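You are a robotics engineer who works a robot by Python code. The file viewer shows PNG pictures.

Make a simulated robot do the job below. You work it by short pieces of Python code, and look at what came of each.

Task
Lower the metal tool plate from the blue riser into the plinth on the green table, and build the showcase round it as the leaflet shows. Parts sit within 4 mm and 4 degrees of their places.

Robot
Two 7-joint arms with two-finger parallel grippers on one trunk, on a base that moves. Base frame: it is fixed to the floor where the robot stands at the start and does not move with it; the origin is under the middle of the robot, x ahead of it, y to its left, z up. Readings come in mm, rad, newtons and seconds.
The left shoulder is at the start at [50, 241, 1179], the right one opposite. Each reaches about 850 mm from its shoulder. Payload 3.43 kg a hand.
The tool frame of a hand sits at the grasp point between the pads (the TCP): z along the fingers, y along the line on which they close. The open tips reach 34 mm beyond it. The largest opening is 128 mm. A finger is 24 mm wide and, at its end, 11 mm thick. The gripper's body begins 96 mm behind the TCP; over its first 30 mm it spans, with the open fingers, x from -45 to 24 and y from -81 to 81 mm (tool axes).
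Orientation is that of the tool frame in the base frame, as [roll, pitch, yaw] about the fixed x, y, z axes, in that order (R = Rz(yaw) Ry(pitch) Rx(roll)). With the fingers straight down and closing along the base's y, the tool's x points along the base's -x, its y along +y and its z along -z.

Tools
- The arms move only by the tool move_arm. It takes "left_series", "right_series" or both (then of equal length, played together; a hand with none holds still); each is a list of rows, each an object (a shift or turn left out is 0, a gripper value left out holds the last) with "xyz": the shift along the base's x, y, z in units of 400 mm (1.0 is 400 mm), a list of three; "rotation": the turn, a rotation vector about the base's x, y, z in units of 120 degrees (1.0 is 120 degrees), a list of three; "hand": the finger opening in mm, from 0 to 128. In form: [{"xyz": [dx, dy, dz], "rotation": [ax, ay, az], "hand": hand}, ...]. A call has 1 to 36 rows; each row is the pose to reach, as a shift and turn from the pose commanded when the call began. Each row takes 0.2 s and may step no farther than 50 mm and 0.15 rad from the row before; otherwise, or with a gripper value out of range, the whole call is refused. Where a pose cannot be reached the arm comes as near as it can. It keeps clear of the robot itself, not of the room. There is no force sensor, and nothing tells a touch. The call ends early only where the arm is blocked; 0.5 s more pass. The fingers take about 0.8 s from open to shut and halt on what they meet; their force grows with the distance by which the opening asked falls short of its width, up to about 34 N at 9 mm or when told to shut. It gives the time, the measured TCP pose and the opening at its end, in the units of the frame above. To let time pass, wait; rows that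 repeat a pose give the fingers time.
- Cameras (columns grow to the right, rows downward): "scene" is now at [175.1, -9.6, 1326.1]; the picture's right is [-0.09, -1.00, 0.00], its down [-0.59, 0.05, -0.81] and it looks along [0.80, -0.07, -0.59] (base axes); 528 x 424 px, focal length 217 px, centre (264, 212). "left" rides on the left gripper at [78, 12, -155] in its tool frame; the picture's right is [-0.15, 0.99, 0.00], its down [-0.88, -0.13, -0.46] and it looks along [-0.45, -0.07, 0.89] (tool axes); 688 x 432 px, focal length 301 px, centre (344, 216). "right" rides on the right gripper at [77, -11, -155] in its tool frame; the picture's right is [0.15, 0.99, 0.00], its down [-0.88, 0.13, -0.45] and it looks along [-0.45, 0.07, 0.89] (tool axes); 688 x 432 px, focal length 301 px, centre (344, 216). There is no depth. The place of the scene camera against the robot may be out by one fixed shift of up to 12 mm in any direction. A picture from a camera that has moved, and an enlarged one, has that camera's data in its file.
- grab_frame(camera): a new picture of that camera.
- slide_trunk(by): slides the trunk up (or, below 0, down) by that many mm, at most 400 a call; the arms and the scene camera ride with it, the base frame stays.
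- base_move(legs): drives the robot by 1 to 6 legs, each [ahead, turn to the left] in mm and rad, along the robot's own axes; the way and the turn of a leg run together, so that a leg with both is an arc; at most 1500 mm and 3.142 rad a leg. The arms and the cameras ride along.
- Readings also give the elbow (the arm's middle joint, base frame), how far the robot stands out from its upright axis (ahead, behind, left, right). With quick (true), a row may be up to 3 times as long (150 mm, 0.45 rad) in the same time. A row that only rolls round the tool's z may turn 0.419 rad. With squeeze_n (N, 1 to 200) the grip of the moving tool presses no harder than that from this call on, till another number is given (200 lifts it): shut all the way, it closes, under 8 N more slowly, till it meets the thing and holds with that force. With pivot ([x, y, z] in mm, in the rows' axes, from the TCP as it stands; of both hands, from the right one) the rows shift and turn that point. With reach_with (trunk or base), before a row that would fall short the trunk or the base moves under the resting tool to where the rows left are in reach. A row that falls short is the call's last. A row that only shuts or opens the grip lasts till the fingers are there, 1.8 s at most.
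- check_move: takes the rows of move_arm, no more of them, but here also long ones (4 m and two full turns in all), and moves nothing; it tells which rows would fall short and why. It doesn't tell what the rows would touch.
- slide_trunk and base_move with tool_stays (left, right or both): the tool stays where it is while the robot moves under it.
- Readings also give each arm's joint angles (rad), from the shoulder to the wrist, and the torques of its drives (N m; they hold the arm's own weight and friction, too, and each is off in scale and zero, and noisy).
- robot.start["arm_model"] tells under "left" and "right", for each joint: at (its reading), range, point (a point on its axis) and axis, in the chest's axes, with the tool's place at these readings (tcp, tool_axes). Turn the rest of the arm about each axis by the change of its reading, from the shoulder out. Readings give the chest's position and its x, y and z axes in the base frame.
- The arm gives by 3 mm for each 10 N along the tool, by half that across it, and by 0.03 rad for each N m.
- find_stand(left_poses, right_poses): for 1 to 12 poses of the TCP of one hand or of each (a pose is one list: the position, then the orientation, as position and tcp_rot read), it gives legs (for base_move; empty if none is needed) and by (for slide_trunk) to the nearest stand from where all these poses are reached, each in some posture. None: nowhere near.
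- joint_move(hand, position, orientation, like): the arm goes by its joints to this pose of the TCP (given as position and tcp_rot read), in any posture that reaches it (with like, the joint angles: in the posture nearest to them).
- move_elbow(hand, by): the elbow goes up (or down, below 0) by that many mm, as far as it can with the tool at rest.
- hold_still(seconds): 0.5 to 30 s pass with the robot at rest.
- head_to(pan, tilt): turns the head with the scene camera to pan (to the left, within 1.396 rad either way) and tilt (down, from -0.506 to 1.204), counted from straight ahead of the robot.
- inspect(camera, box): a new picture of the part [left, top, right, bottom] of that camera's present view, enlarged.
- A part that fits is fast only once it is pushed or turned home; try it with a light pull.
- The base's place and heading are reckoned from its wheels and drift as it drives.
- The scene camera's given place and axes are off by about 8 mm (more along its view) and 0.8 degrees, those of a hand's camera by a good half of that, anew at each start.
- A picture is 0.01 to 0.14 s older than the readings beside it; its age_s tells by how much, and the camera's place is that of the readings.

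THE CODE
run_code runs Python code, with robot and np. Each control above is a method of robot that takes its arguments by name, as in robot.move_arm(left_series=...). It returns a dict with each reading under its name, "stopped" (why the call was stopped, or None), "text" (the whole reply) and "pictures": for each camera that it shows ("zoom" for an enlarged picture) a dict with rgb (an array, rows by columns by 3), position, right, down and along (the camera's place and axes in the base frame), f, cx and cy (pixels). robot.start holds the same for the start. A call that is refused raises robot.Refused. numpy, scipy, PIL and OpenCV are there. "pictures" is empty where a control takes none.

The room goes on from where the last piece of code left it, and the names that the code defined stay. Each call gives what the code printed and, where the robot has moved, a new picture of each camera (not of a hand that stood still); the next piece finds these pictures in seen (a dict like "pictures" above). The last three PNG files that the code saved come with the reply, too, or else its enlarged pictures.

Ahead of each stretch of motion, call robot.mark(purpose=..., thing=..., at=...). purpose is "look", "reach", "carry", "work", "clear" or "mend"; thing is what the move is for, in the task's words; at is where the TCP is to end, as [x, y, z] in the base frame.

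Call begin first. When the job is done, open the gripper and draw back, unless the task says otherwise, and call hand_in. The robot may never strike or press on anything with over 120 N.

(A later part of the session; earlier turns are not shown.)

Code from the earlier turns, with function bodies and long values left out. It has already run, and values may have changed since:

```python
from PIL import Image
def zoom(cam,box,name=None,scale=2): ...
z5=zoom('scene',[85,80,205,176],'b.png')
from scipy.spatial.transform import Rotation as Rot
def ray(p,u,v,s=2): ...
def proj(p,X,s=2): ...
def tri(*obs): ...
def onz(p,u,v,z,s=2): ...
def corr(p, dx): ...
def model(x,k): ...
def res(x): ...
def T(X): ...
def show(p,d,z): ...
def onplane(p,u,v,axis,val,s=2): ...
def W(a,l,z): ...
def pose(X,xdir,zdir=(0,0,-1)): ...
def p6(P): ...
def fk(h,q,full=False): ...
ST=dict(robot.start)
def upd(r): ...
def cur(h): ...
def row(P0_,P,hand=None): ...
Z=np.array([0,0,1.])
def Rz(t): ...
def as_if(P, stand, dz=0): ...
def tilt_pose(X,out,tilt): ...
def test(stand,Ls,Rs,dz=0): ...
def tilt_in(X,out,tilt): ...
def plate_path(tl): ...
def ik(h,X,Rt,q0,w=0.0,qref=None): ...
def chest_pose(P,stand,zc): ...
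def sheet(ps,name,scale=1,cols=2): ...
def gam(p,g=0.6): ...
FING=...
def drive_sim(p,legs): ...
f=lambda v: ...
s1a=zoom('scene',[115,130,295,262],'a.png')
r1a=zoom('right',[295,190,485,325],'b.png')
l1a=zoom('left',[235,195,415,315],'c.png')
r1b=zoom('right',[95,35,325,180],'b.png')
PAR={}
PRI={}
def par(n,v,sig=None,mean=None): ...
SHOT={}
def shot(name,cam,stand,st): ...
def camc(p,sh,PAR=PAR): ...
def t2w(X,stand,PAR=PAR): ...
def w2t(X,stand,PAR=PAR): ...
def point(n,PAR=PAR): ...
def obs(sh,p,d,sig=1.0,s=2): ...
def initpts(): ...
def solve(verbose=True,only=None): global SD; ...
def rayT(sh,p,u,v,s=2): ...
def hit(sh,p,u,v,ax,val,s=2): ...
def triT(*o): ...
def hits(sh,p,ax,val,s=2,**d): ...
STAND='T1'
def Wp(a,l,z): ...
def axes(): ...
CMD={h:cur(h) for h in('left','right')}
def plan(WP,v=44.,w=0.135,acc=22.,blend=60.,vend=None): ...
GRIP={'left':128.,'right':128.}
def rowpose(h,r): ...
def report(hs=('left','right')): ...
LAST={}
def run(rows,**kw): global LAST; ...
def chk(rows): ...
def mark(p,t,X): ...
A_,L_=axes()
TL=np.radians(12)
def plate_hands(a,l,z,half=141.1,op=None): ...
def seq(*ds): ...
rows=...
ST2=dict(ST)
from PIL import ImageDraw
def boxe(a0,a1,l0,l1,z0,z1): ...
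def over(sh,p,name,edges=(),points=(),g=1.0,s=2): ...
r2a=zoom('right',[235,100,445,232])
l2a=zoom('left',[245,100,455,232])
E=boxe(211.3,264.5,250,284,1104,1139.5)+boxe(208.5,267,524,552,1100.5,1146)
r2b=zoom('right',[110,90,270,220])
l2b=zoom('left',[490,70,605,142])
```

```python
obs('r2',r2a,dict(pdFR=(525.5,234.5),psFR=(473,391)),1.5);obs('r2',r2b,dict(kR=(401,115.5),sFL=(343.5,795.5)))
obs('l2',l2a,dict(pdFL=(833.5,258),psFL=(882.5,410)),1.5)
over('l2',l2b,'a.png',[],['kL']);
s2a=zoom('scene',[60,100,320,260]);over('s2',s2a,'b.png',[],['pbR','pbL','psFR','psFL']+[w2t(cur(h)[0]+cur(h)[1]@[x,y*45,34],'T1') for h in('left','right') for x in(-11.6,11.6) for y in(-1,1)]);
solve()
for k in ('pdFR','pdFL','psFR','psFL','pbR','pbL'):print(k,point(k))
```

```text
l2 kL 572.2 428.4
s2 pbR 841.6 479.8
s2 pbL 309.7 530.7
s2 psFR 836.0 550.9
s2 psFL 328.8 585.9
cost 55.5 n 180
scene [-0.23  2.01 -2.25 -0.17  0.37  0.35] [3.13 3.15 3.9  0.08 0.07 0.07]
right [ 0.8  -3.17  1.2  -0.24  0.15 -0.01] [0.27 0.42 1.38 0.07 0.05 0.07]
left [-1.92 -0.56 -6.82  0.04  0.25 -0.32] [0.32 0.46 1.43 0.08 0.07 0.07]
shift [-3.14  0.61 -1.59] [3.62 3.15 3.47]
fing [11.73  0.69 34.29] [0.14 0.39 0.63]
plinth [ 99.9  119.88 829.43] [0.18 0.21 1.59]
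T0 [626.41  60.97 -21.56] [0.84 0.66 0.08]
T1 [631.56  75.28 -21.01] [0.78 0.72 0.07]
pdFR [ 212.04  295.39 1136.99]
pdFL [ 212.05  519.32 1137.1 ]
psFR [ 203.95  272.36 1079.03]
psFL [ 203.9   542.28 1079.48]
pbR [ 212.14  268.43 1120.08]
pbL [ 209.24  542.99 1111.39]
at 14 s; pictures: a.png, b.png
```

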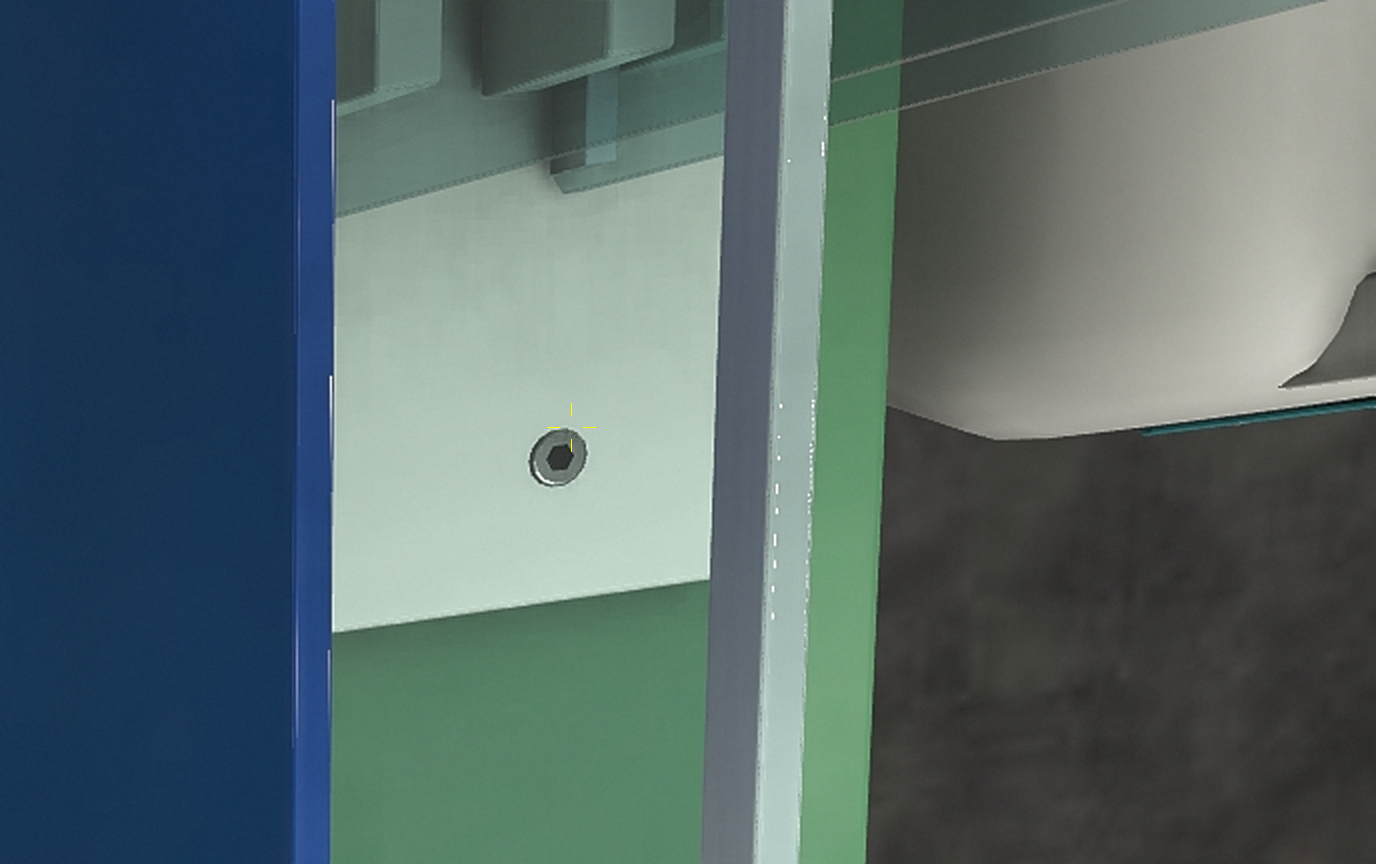

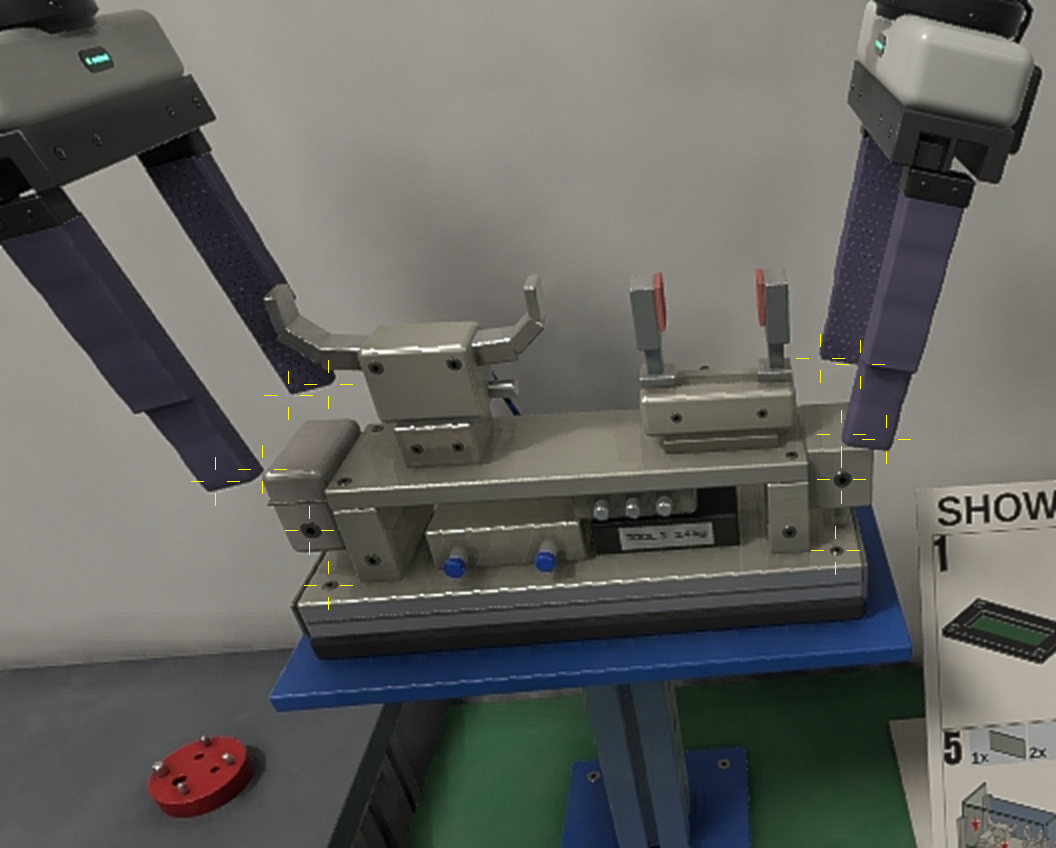

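```python
obs('l2',l2b,dict(kL=(559,457.5)),1.5);obs('l2',l2a,dict(pdBL=(338.5,329.5)),1.5);obs('s1',s1a,dict(pdBL=(220,336)));obs('r2',r2a,dict(pdBR=(1037,309)),2.);obs('s0',z5,dict(pdBR=(735,354)))
FING+= [('right',dict(r2a,f=r2a['f']),-1,[(272/2,445/2),(0,0)],ST2)][:0]
solve()
for k in ('pdFR','pdFL','pdBR','pdBL','psFR','psFL','pbR','pbL'):print(k,point(k))
zd=point('pdFR')[2]
hits('r2',r2a,'z',zd+0.5,a=(492,630),b=(527,313),c=(1010,378),d=(958,696))
hits('l2',l2a,'z',zd+6,a=(335,405),b=(855,328),c=(888,602),d=(382,672))
hits('r2',r2a,'z',point('psFR')[2]-1.5,capF=(356,485),capB=(1066,584),sF=(368,462),sB=(1062,560))
hits('l2',l2a,'z',point('psFR')[2]-1.5,capB=(305,596),capF=(996,500),sB=(310,575),sF=(986,484))
print('riser FL',triT(('s1',s1a,66,726),('s0',z5,61,621),('l1',l1a,1246,349)),'FR',triT(('s1',s1a,991,649),('s0',z5,779,711),('l1',l1a,100,499),('r1',r1a,155,309)))
print('tool fingers',triT(('s1',s1a,55,150),('s0',z5,66,90)),triT(('s1',s1a,812,124),('s0',z5,611,122)))
zt=PAR['plinth'][2]-0.5
hits('r1',r1b,'z',zt-3,iFR=(270,243),iBR=(322,558),iBL=(1132,662),iFL=(1142,365))
hits('r2',r2b,'z',zt,h1=(345,506),h2=(469,521),h3=(471,638),h4=(347,623),i=(509,688))
report()
```

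```text
cost 59.0 n 190
scene [-0.23  1.94 -2.13 -0.2   0.38  0.36] [3.13 3.15 3.9  0.08 0.07 0.07]
right [ 0.85 -3.17  1.41 -0.23  0.13 -0.01] [0.27 0.42 1.37 0.06 0.05 0.07]
left [-1.69 -0.59 -6.45  0.05  0.19 -0.33] [0.28 0.43 1.4  0.06 0.06 0.07]
shift [-3.03  0.6  -1.56] [3.62 3.15 3.47]
fing [11.71  0.61 34.3 ] [0.14 0.38 0.63]
plinth [ 99.85 119.82 829.64] [0.17 0.2  1.5 ]
T0 [626.2   60.75 -21.57] [0.82 0.64 0.08]
T1 [631.46  75.42 -21.02] [0.73 0.71 0.06]
pdFR [ 212.06  295.29 1136.88]
pdFL [ 212.25  519.25 1136.86]
pdBR [ 268.12  295.38 1136.6 ]
pdBL [ 268.34  519.19 1136.8 ]
psFR [ 203.96  272.27 1078.95]
psFL [ 204.15  542.18 1079.2 ]
pbR [ 212.2   268.34 1119.95]
pbL [ 209.33  542.83 1111.21]
   a [ 213.35  251.97 1137.38]
   b [ 213.21  287.2  1137.38]
   c [ 266.42  287.65 1137.38]
   d [ 267.    251.46 1137.38]
   a [ 269.09  527.07 1142.88]
   b [ 211.17  526.82 1142.88]
   c [ 210.95  557.42 1142.88]
   d [ 269.23  557.62 1142.88]
   capF [ 189.03  256.92 1077.45]
   capB [ 291.17  256.63 1077.45]
   sF [ 190.38  260.36 1077.45]
   sB [ 289.94  259.99 1077.45]
   capB [ 291.24  557.59 1077.45]
   capF [ 189.33  557.47 1077.45]
   sB [ 289.93  554.62 1077.45]
   sF [ 190.52  554.98 1077.45]
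riser FL (array([ 166.14,  573.27, 1037.73]), array([0.61, 0.74, 0.9 ])) FR (array([ 165.85,  235.12, 1037.69]), array([0.86, 0.86, 0.74, 1.05]))
tool fingers (array([ 231.95,  533.52, 1223.34]), array([0.01, 0.01])) (array([ 231.25,  293.65, 1221.64]), array([0.09, 0.09]))
   iFR [ -54.34 -152.18  826.14]
   iBR [  54.5  -151.85  826.14]
   iBL [ 54.44 152.79 826.14]
   iFL [-54.16 151.93 826.14]
   h1 [-96.98 197.16 829.14]
   h2 [-66.22 197.57 829.14]
   h3 [-66.37 166.91 829.14]
   h4 [-97.6  166.61 829.14]
   i [-56.95 154.8  829.14]
left T [ 237.05  558.89 1189.  ] off [-0.71 -0.28 -1.  ] [-0.09  0.15 -0.05] open 90.3 q [2.145, 0.401, -2.196, 0.796, -0.742, 1.635, -1.274] tq [22.29, -1.23, 3.08, -1.92, 0.09, -0.12, 0.07]
right T [ 236.61  252.23 1189.7 ] off [-0.23 -0.14 -0.3 ] [-0.2   0.09  0.02] open 90.0 q [2.053, 0.068, -2.021, 0.62, -0.784, 1.642, -1.068] tq [16.93, 1.47, 3.29, -2.52, 0.25, -0.25, 0.05]
chest [417.4, 514.0, 1222.5] base [418.0, 514.2, -0.382] t 14.2
at 14 s; pictures: none, as the robot has not moved
```

```python
A_,L_=axes()
def bias(h): return CMD[h][0]-cur(h)[0]
G={'left':tilt_in(Wp(240.2,548.5,1130)+bias('left'),L_,TL)+(82,),'right':tilt_in(Wp(240.2,264.8,1130)+bias('right'),-L_,TL)+(78,)}
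rows=plan(seq(G),v=25)
def add_grip(rows,op,n=1):
    for k in rows:
        o=op[k[:-7]] if isinstance(op,dict) else op
        rows[k]+= [dict(rows[k][-1],hand=float(o)) for _ in range(n)]
    return rows
add_grip(rows,0,2)
mark('reach','metal tool plate',G['right'][0])
r=run(rows)
ST3=dict(ST)
```

```text
left T [ 240.67  549.46 1130.1 ] off [-0.24  0.68 -0.9 ] [0.08 0.15 0.12] open 60.1 q [2.084, 0.443, -2.199, 0.935, -0.778, 1.487, -1.223] tq [22.32, -1.26, 3.82, -1.95, 0.29, 0.08, 0.05]
right T [ 238.5   266.56 1130.8 ] off [-1.93  1.62  0.5 ] [-0.2   0.15 -0.14] open 54.0 q [1.993, 0.082, -2.066, 0.738, -0.782, 1.496, -1.03] tq [17.36, 1.73, 3.66, -3.6, -0.04, -0.84, 0.03]
chest [417.2, 514.2, 1222.3] base [418.0, 514.2, -0.382] t 16.5
at 17 s; pictures: scene, right, left
```

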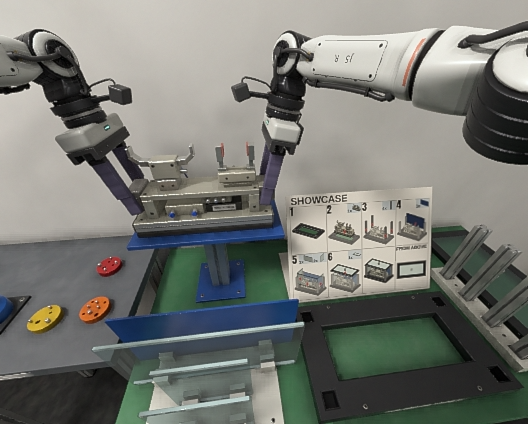

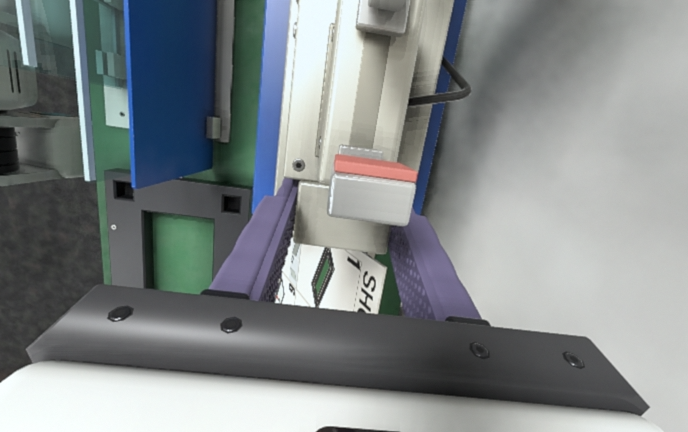

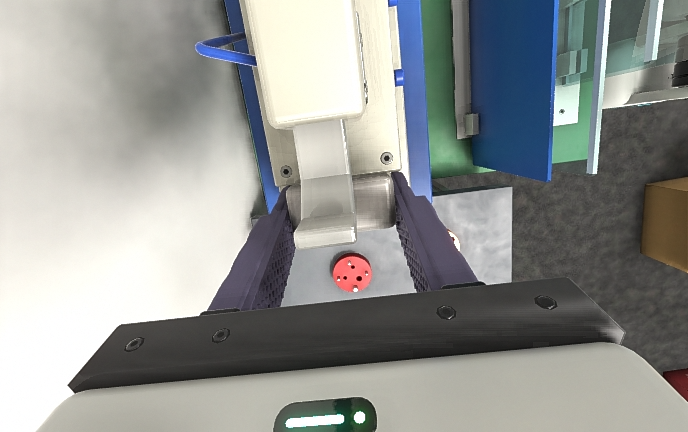

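```python
shot('s3','scene','T1',ST3);shot('r3','right','T1',ST3);shot('l3','left','T1',ST3)
r3a=zoom('right',[250,125,440,245]);l3a=zoom('left',[245,125,435,245]);r3b=zoom('right',[85,100,275,240]);
over('r3',r3a,'a.png',[],['pdFR']);over('l3',l3a,'b.png',[],['pdFL','pdBL']);over('r3',r3b,'c.png',[],['kR','sFL']);
def as_if(P,stand,dz=0):
    o=Wp(stand[0],stand[1],0);bx,by,bh=ST['robot x, y, heading'];R=Rz(bh-(PAR[STAND][2]+stand[2]))
    return R@(P[0]-o)+np.array([bx,by,-dz]),R@P[1]
def test(stand,h,Ps,dz=0):
    try: return robot.check_move(**{h+'_series':[row(CMD[h],as_if(P,stand,dz)) for P in Ps]})['text'][:230]
    except robot.Refused as e: return 'REFUSED '+str(e)
def tp(a,l,z,cam,tilt):
    # cam: azimuth of the hand camera (deg, table axes); tilt: wrist leans away from the camera side
    th=PAR[STAND][2]+np.radians(cam);return tilt_in(Wp(a,l,z),-np.array([np.cos(th),np.sin(th),0]),np.radians(tilt))
for stand in [(-400,-20,0),(-420,-10,0),(-380,-20,0),(-400,0,0),(-400,-40,0)]:
    print(stand)
    for tl in (25,):
        print(' post BL',tl,test(stand,'right',[tp(0,-140,1160,90,12),tp(160,-274,1000,90,tl),tp(160,-274,1050,90,tl),tp(95,182,1040,90,tl),tp(82,182,1000,90,tl)]))
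        print(' post FL',tl,test(stand,'right',[tp(0,-140,1160,90,12),tp(-49,-274,1000,90,tl),tp(-49,-274,1050,90,tl),tp(-95,182,1040,90,tl),tp(-82,182,1000,90,tl)]))
    print(' back',test(stand,'left',[tp(0,140,1160,-90,12),tp(43,407,975,-90,12),tp(43,407,1200,-90,12),tp(82,0,1200,-90,12),tp(82,0,1000,-90,12)]))
    print(' front',test(stand,'left',[tp(0,140,1160,-90,12),tp(-3,407,975,-90,12),tp(-3,407,1200,-90,12),tp(-82,0,1200,-90,12),tp(-82,0,1000,-90,12)]))
    for tl in (0,15):
        print(' side R',tl,test(stand,'left',[tp(0,140,1160,-90,12),tp(-49,407,975,-90,tl),tp(-49,407,1200,-90,tl),tp(0,100,1200,0,tl),tp(0,-182,1200,0,tl),tp(0,-182,1100,0,tl),tp(0,-182,1000,0,tl)]))
    print(' lid',test(stand,'right',[tp(0,-140,1160,90,12),tp(153,-427,950,0,0),tp(153,-427,840,0,0),tp(153,-427,1070,0,0),tp(0,0,1080,90,0),tp(0,0,1040,90,0)]))
```

```text
r3 pdFR 343.7 266.5
l3 pdFL 1028.4 251.0
l3 pdBL 304.5 348.5
r3 kR 329.3 79.0
r3 sFL 277.4 778.4
(-400, -20, 0)
 post BL 25 every row is in reach
 post FL 25 every row is in reach
 back every row is in reach
 front every row is in reach
 side R 0 left hand would fall short: row 5, 6, 7 (row 5: the arm would meet the robot's body; short by 57.0 mm and 0.0 rad; another posture of the arm reaches the last pose; with reach_with the robot looks for a place from which the rows a
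 side R 15 left hand would fall short: row 5, 6, 7 (row 5: the arm would meet the other arm; short by 41.0 mm and 0.0 rad; another posture of the arm reaches the last pose; with reach_with the robot looks for a place from which the rows are 
 lid every row is in reach
(-420, -10, 0)
 post BL 25 every row is in reach
 post FL 25 every row is in reach
 back every row is in reach
 front every row is in reach
 side R 0 left hand would fall short: row 5, 6, 7 (row 5: the arm would meet the robot's body; short by 79.0 mm and 0.0 rad; no clear posture reaches the last pose from here; it does with the tool turned by [-0.105, -0.244, 0.0] rad about t
 side R 15 left hand would fall short: row 5, 6, 7 (row 5: the arm would meet the other arm; short by 57.0 mm and 0.0 rad; another posture of the arm reaches the last pose; with reach_with the robot looks for a place from which the rows are 
 lid every row is in reach
(-380, -20, 0)
 post BL 25 every row is in reach
 post FL 25 every row is in reach
 back every row is in reach
 front every row is in reach
 side R 0 left hand would fall short: row 5, 6, 7 (row 5: the arm would meet the robot's body; short by 47.0 mm and 0.0 rad; another posture of the arm reaches the last pose; with reach_with the robot looks for a place from which the rows a
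 side R 15 left hand would fall short: row 5, 6 (row 5: the arm would meet the other arm; short by 34.0 mm and 0.0 rad; another posture of the arm reaches the last pose; with reach_with the robot looks for a place from which the rows are in 
 lid every row is in reach
(-400, 0, 0)
 post BL 25 every row is in reach
 post FL 25 every row is in reach
 back every row is in reach
 front every row is in reach
 side R 0 left hand would fall short: row 5, 6, 7 (row 5: the arm would meet the robot's body; short by 78.0 mm and 0.0 rad; no clear posture reaches the last pose from here; it does with the tool turned by [-0.244, -0.105, 0.0] rad about t
 side R 15 left hand would fall short: row 5, 6, 7 (row 5: the arm would meet the other arm; short by 60.0 mm and 0.0 rad; no clear posture reaches the last pose from here; it does with the tool turned by [-0.227, -0.105, -0.052] rad about t
 lid every row is in reach
(-400, -40, 0)
 post BL 25 every row is in reach
 post FL 25 every row is in reach
 back every row is in reach
 front every row is in reach
 side R 0 left hand would fall short: row 5, 6, 7 (row 5: the arm would meet the other arm; short by 38.0 mm and 0.0 rad; another posture of the arm reaches the last pose; with reach_with the robot looks for a place from which the rows are 
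 side R 15 left hand would fall short: row 5, 6 (row 5: the arm would meet the other arm; short by 20.0 mm and 0.0 rad; another posture of the arm reaches the last pose; with reach_with the robot looks for a place from which the rows are in 
 lid every row is in reach
at 17 s; pictures: scene, a.png, b.png, c.png
```

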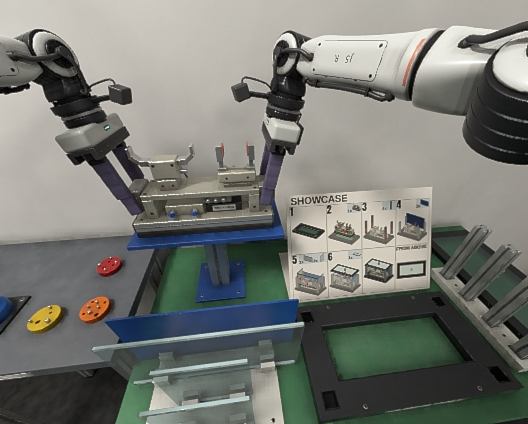

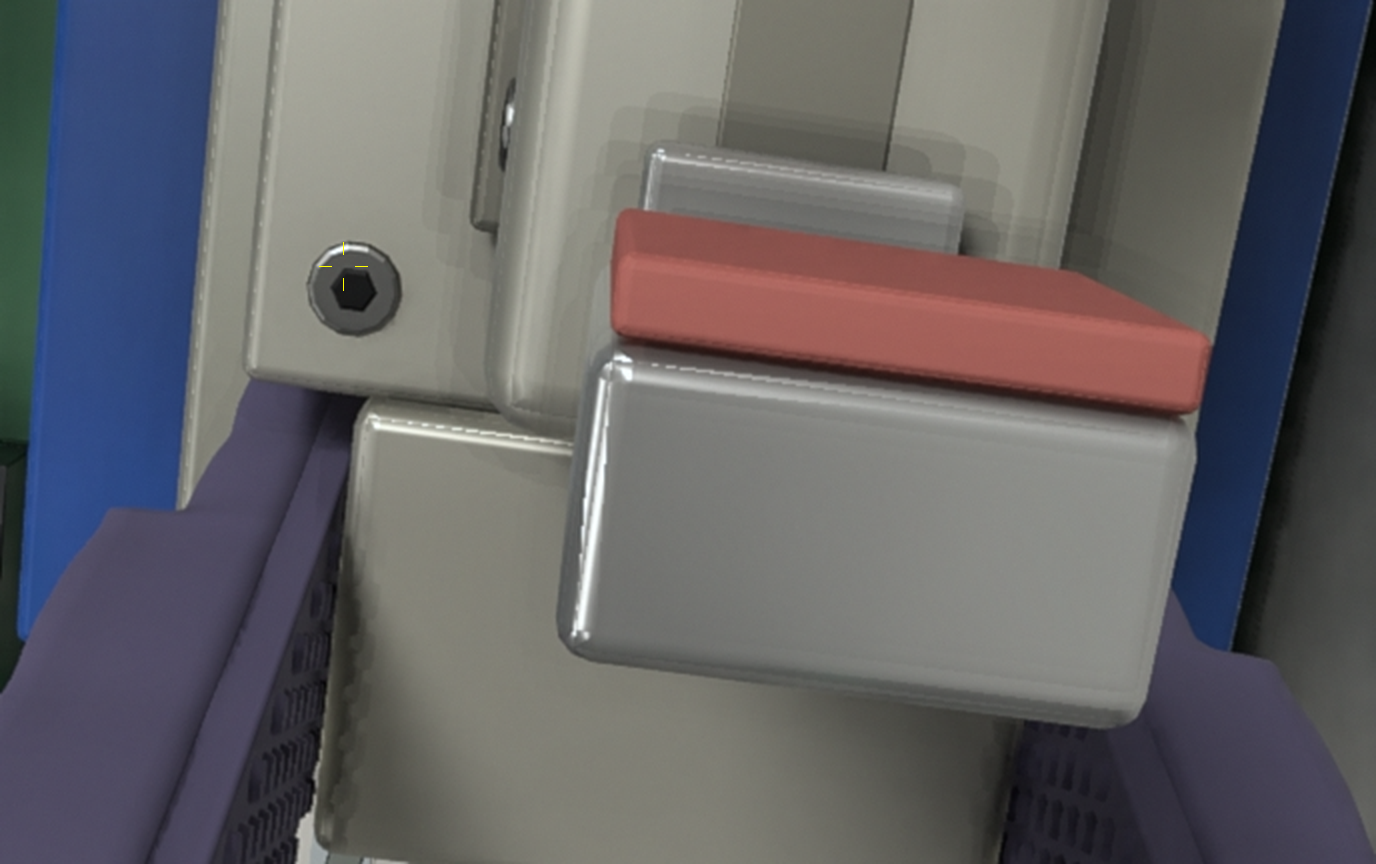

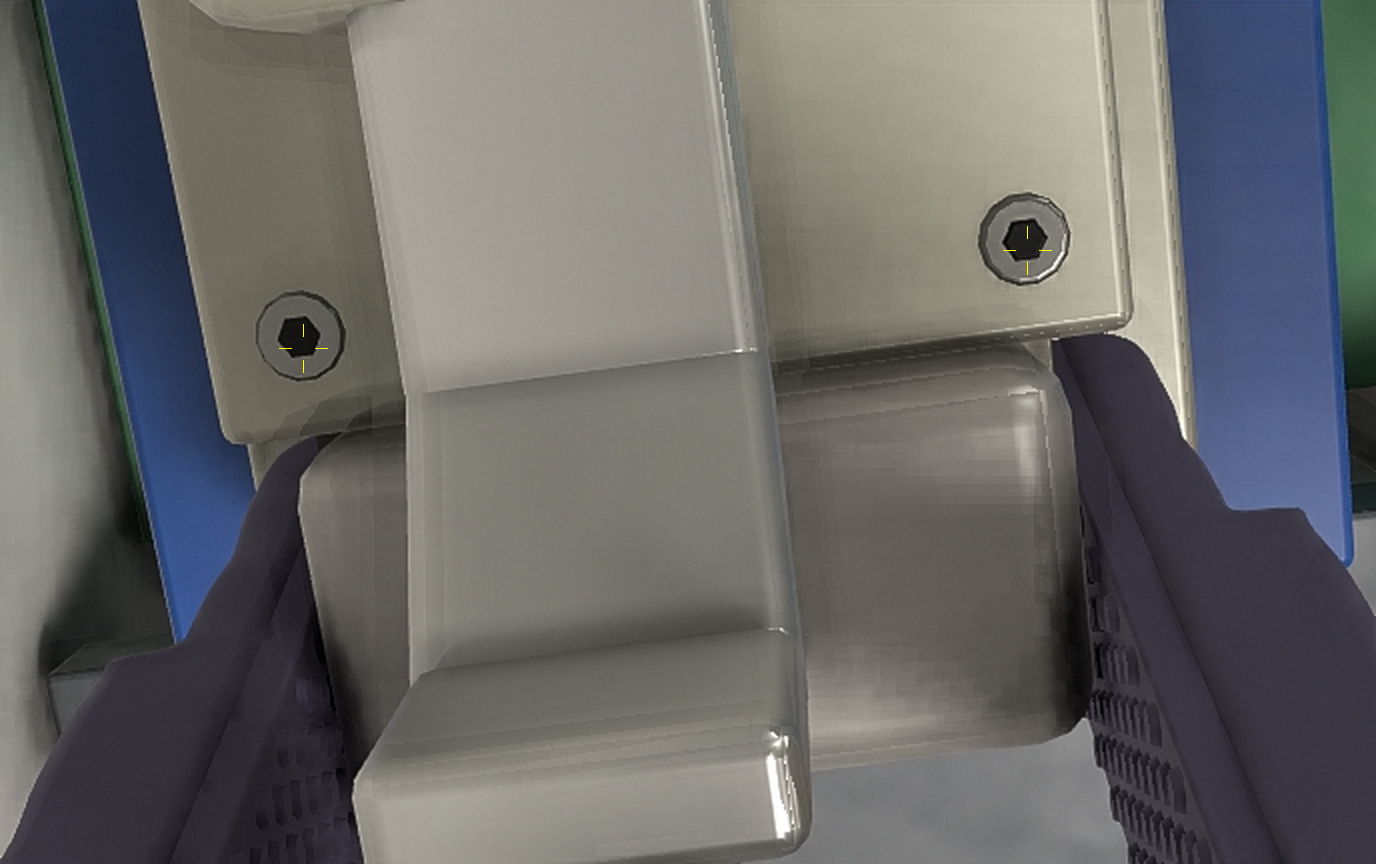

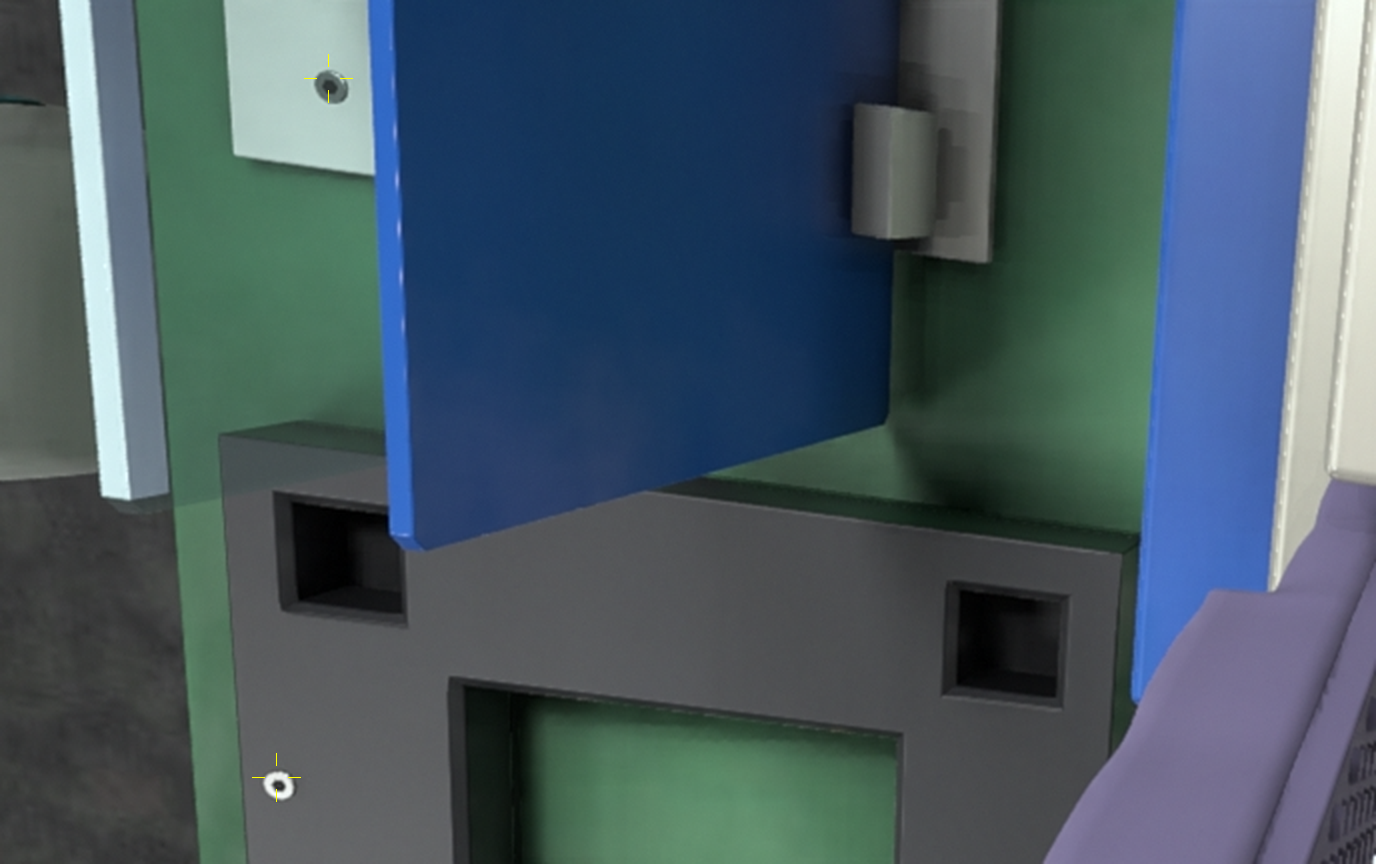

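```python
for k in PRI:
    if k[:2]=='n_':PRI[k]=(np.zeros(6),np.array([.6,.6,.6,.0015,.0015,.0015]))
def shot(name,cam,stand,st):
    SHOT[name]=(cam,stand,dict(st));par('n_'+name,np.zeros(6),[.6,.6,.6,.0015,.0015,.0015])
obs('r3',r3a,dict(pdFR=(353.5,290)),2);obs('r3',r3b,dict(kR=(330.5,87),sFL=(278.5,785.5)));obs('l3',l3a,dict(pdFL=(1025,240),pdBL=(299.5,337)),2)
solve()
def test2(stand,Ls,Rs):
    n=max(len(Ls),len(Rs));Ls=Ls+[Ls[-1]]*(n-len(Ls));Rs=Rs+[Rs[-1]]*(n-len(Rs))
    try: return robot.check_move(left_series=[row(CMD['left'],as_if(P,stand)) for P in Ls],right_series=[row(CMD['right'],as_if(P,stand)) for P in Rs])['text'][:150]
    except robot.Refused as e: return 'REFUSED '+str(e)
parkR=[tp(0,-420,1160,45,12)];parkL=[tp(43,407,1100,-90,12)]
for stand in [(-400,-50,0),(-400,-70,0),(-380,-70,0),(-400,-90,0),(-400,-30,np.radians(-5)),(-400,-120,np.radians(8))]:
    print(stand)
    for tl in (25,32):
        print(' post BL',tl,test2(stand,parkL,[tp(0,-140,1160,90,12),tp(160,-274,1000,90,tl),tp(160,-274,1050,90,tl),tp(95,190,1040,90,tl),tp(82,190,1000,90,tl)]))
        print(' post FL',tl,test2(stand,parkL,[tp(0,-140,1160,90,12),tp(-49,-274,1000,90,tl),tp(-49,-274,1050,90,tl),tp(-95,190,1040,90,tl),tp(-82,190,1000,90,tl)]))
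    for tl in (0,15,25):
        print(' side R',tl,test2(stand,[tp(0,140,1160,-90,12),tp(-49,407,975,-90,tl),tp(-49,407,1200,-90,tl),tp(0,100,1200,0,tl),tp(0,-190,1200,0,tl),tp(0,-190,1100,0,tl),tp(0,-190,1000,0,tl)],parkR))
```

```text
cost 50.6 n 200
scene [-0.18  1.93 -2.16 -0.18  0.42  0.38] [3.14 3.16 3.91 0.09 0.09 0.09]
right [ 0.87 -3.2   1.45 -0.22  0.13  0.04] [0.29 0.43 1.43 0.07 0.06 0.08]
left [-1.59 -0.61 -6.62  0.01  0.14 -0.27] [0.33 0.45 1.47 0.08 0.07 0.08]
shift [-2.99  0.55 -1.53] [3.63 3.16 3.49]
fing [11.71  0.62 34.27] [0.15 0.41 0.64]
plinth [ 99.88 119.86 829.71] [0.2  0.23 1.68]
T0 [626.45  60.32 -21.63] [1.03 0.86 0.1 ]
T1 [631.28  75.05 -21.07] [0.85 0.82 0.07]
(-400, -50, 0)
 post BL 25 right hand would fall short: row 4, 5 (row 4: the arm would meet the robot's body; short by 31.0 mm and 0.0 rad; no clear posture reaches the last pos
 post FL 25 every row is in reach
 post BL 32 every row is in reach
 post FL 32 every row is in reach
 side R 0 left hand would fall short: row 5 (row 5: the arm would meet the robot's body; short by 27.0 mm and 0.0 rad; another posture of the arm reaches the la
 side R 15 left hand would fall short: row 5 (row 5: the arm would meet the robot's body; short by 3.0 mm and 0.0 rad; another posture of the arm reaches the las
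 side R 25 left hand would fall short: row 6 (row 6: the arm would meet the robot's body; short by 66.0 mm and 0.0 rad; another posture of the arm reaches the la
(-400, -70, 0)
 post BL 25 right hand would fall short: row 4, 5 (row 4: the arm would meet the robot's body; short by 51.0 mm and 0.0 rad; no clear posture reaches the last pos
 post FL 25 every row is in reach
 post BL 32 right hand would fall short: row 4 (row 4: the arm would meet the robot's body; short by 22.0 mm and 0.0 rad; another posture of the arm reaches the l
 post FL 32 every row is in reach
 side R 0 left hand would fall short: row 5 (row 5: the arm would meet the robot's body; short by 6.0 mm and 0.0 rad; another posture of the arm reaches the las
 side R 15 every row is in reach
 side R 25 every row is in reach
(-380, -70, 0)
 post BL 25 right hand would fall short: row 4, 5 (row 4: the arm would meet the robot's body; short by 24.0 mm and 0.0 rad; no clear posture reaches the last pos
 post FL 25 every row is in reach
 post BL 32 every row is in reach
 post FL 32 every row is in reach
 side R 0 left hand would fall short: row 3 (row 3: joint 1, 6 at its end (1 is at the shoulder); short by 45.0 mm and 0.0 rad; another posture of the arm reach
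 side R 15 left hand would fall short: row 3, 5, 6, 7 (row 3: joint 6 at its end (1 is at the shoulder); short by 55.0 mm and 0.0 rad; another posture of the arm
 side R 25 left hand would fall short: row 3, 5, 6, 7 (row 3: joint 6 at its end (1 is at the shoulder); short by 45.0 mm and 0.0 rad; another posture of the arm
(-400, -90, 0)
 post BL 25 right hand would fall short: row 4, 5 (row 4: the arm would meet the robot's body; short by 59.0 mm and 0.0 rad; no clear posture reaches the last pos
 post FL 25 right hand would fall short: row 4, 5 (row 4: the arm would meet the robot's body; short by 10.0 mm and 0.0 rad; no clear posture reaches the last pos
 post BL 32 right hand would fall short: row 4, 5 (row 4: the arm would meet the robot's body; short by 44.0 mm and 0.0 rad; no clear posture reaches the last pos
 post FL 32 every row is in reach
 side R 0 every row is in reach
 side R 15 every row is in reach
 side R 25 every row is in reach
(-400, -30, np.float64(-0.08726646259971647))
 post BL 25 right hand would fall short: row 4, 5 (row 4: the arm would meet the robot's body; short by 34.0 mm and 0.0 rad; no clear posture reaches the last pos
 post FL 25 every row is in reach
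 post BL 32 right hand would fall short: row 4 (row 4: the arm would meet the robot's body; short by 21.0 mm and 0.0 rad; another posture of the arm reaches the l
 post FL 32 every row is in reach
 side R 0 left hand would fall short: row 5, 6, 7 (row 5: joint 2 at its end (1 is at the shoulder); short by 248.0 mm and 0.0 rad; another posture of the arm r
 side R 15 left hand would fall short: row 5, 6, 7 (row 5: joint 2 at its end (1 is at the shoulder); short by 234.0 mm and 0.0 rad; another posture of the arm r
 side R 25 left hand would fall short: row 5, 6, 7 (row 5: joint 2 at its end (1 is at the shoulder); short by 229.0 mm and 0.0 rad; another posture of the arm r
(-400, -120, np.float64(0.13962634015954636))
 post BL 25 right hand would fall short: row 4, 5 (row 4: the arm would meet the robot's body; short by 40.0 mm and 0.0 rad; no clear posture reaches the last pos
 post FL 25 every row is in reach
 post BL 32 right hand would fall short: row 4 (row 4: the arm would meet the robot's body; short by 12.0 mm and 0.0 rad; another posture of the arm reaches the l
 post FL 32 every row is in reach
 side R 0 every row is in reach
 side R 15 every row is in reach
 side R 25 every row is in reach
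at 17 s; pictures: scene
```

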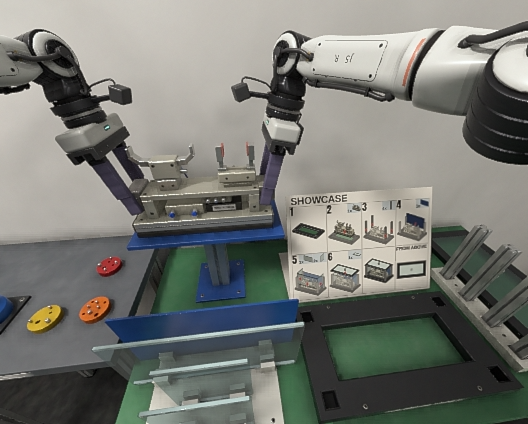

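```python
A_,L_=axes()
def both(d,rot=None,c=None):
    out={}
    for h in('left','right'):
        X,R=CMD[h]
        if rot is not None: X=c+rot@(X-c);R=rot@R
        out[h]=(X+d,R)
    return out
bx,by,bh=ST['robot x, y, heading']
ctr=Wp(240.2,407.25,1130);tg=np.array([bx+405*np.cos(bh),by+405*np.sin(bh),1175])
rows=plan(seq(both(Z*45),both(tg-ctr)),v=[12,26],acc=7,blend=20)
if chk(rows):
    mark('carry','metal tool plate',Wp(0,-142,892))
    r=run(rows);ST4=dict(ST)
    r4a=zoom('right',[250,125,440,245]);l4a=zoom('left',[245,125,435,245])
    sheet([r3a,r4a,l3a,l4a],'a.png')
```

```text
14 rows: every row is in reach
left T [  46.4   473.94 1177.5 ] off [-1.84  4.42  1.5 ] [ 0.14 -0.09 -0.29] open 0.0 q [2.506, 0.681, -2.159, 1.843, -0.764, 1.326, -0.661] tq [15.05, -3.41, 6.45, -3.38, 0.65, -1.81, 0.1]
right T [  48.83  187.02 1175.3 ] off [0.8  1.34 0.  ] [-0.14 -0.15  0.14] open 0.1 q [2.447, 0.682, -2.098, 1.819, -0.794, 1.354, -0.668] tq [11.04, -1.79, 4.74, -2.92, 0.1, -0.2, -0.01]
chest [416.5, 515.9, 1223.2] base [418.0, 514.2, -0.382] t 20.7
at 21 s; pictures: scene, right, left, a.png
```

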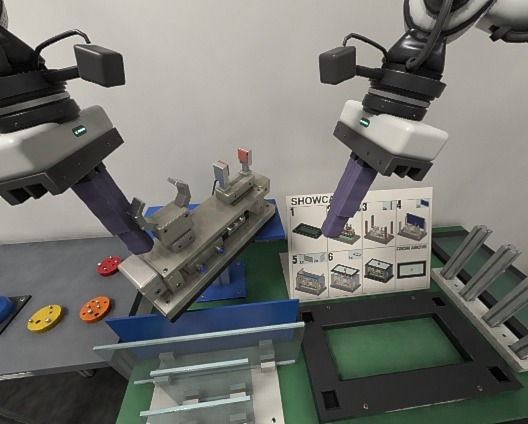

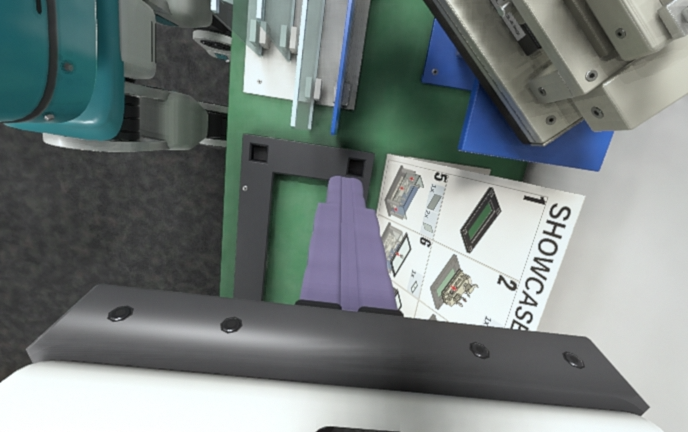

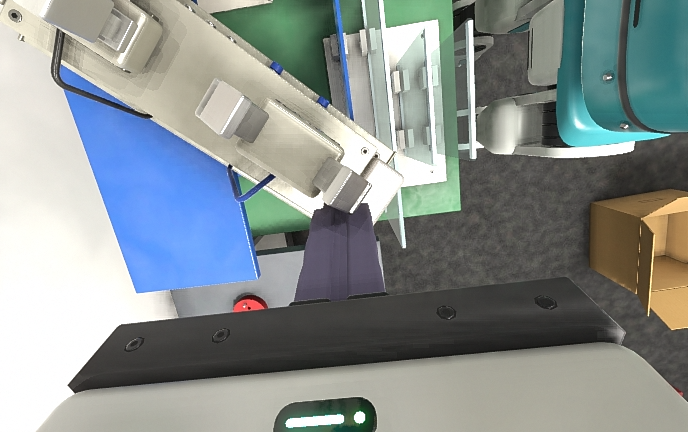

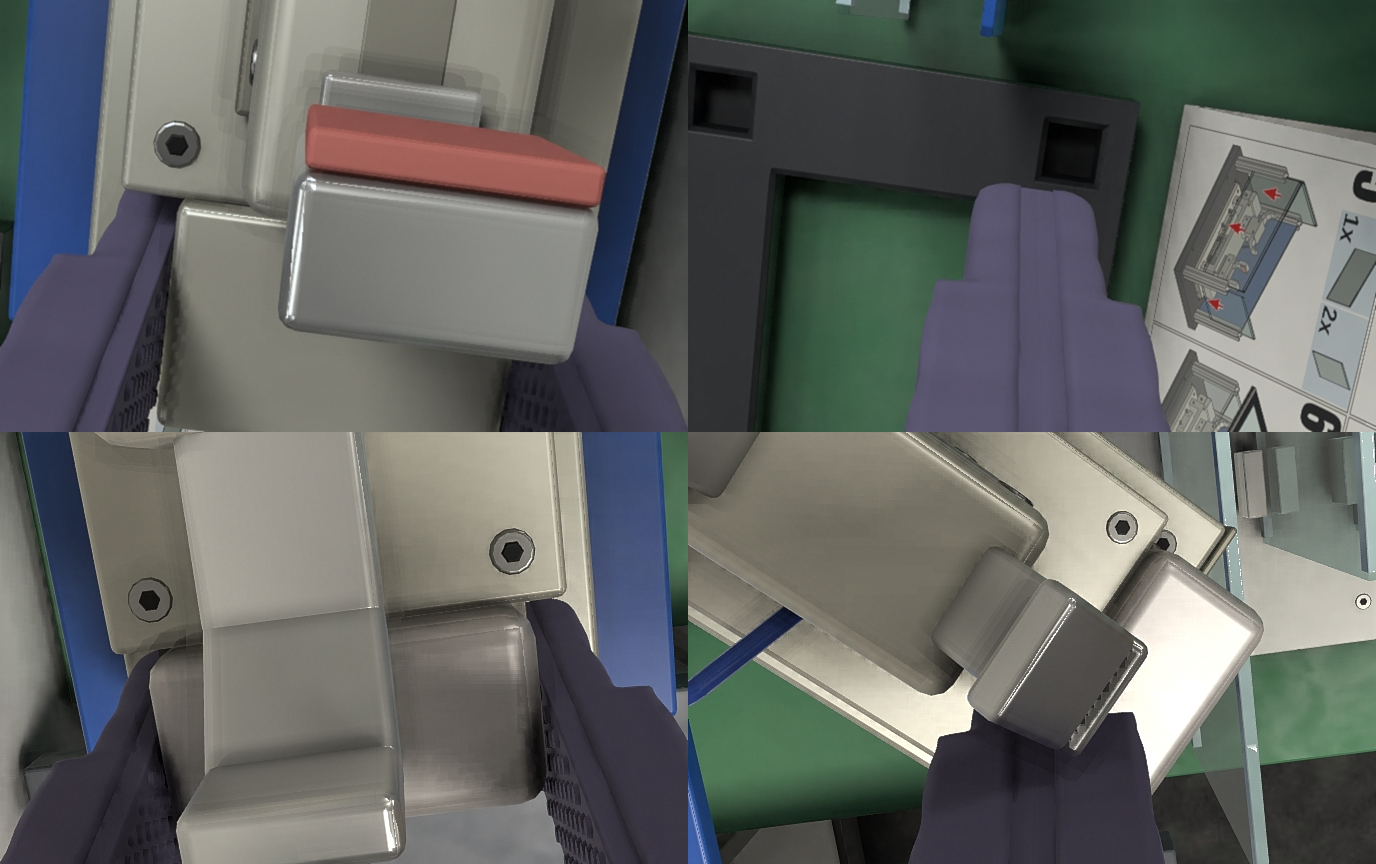

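```python
SEEN4=dict(seen)
shot('s4','scene','T1',ST4);shot('r4','right','T1',ST4);shot('l4','left','T1',ST4)
s4a=zoom('scene',[85,140,320,345],'a.png')
l4b=zoom('left',[0,0,470,295],'b.png')
r4b=zoom('right',[400,0,688,181],'c.png')
print(LAST['text'])
```

```text
clock: 20.7
left_position: [845.0, 500.6, 1177.5]
left_tcp_rot: [-3.14, -0.207, -1.943]
left_gripper_width: 0.0
left_joint angles: [2.506, 0.681, -2.159, 1.843, -0.764, 1.326, -0.661]
left_joint torques: [15.05, -3.41, 6.45, -3.38, 0.65, -1.81, 0.1]
left_elbow: [770.5, 827.8, 1421.6]
right_position: [744.1, 232.0, 1175.3]
right_tcp_rot: [3.139, -0.207, 1.207]
right_gripper_width: 0.1
right_joint angles: [2.447, 0.682, -2.098, 1.819, -0.794, 1.354, -0.668]
right_joint torques: [11.04, -1.79, 4.74, -2.92, 0.1, -0.2, -0.01]
right_elbow: [463.3, 39.1, 1411.4]
left joints allow a turn about the tool's z of: [2.618, -3.84]
right joints allow a turn about the tool's z of: [4.014, -2.443]
trunk travel left (down, up): [-394.0, 7.0]
robot x, y, heading: [418.0, 514.2, -0.382]
stands out: [474.0, 280.0, 497.0, 493.0]
chest position: [416.5, 515.9, 1223.2]
chest axes: [[0.9277, -0.3732, 0.0006], [0.3732, 0.9277, -0.0014], [0.0, 0.0015, 1.0]]
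head pan, tilt: [-0.093, 0.632]
at 21 s; pictures: a.png, b.png, c.png
```

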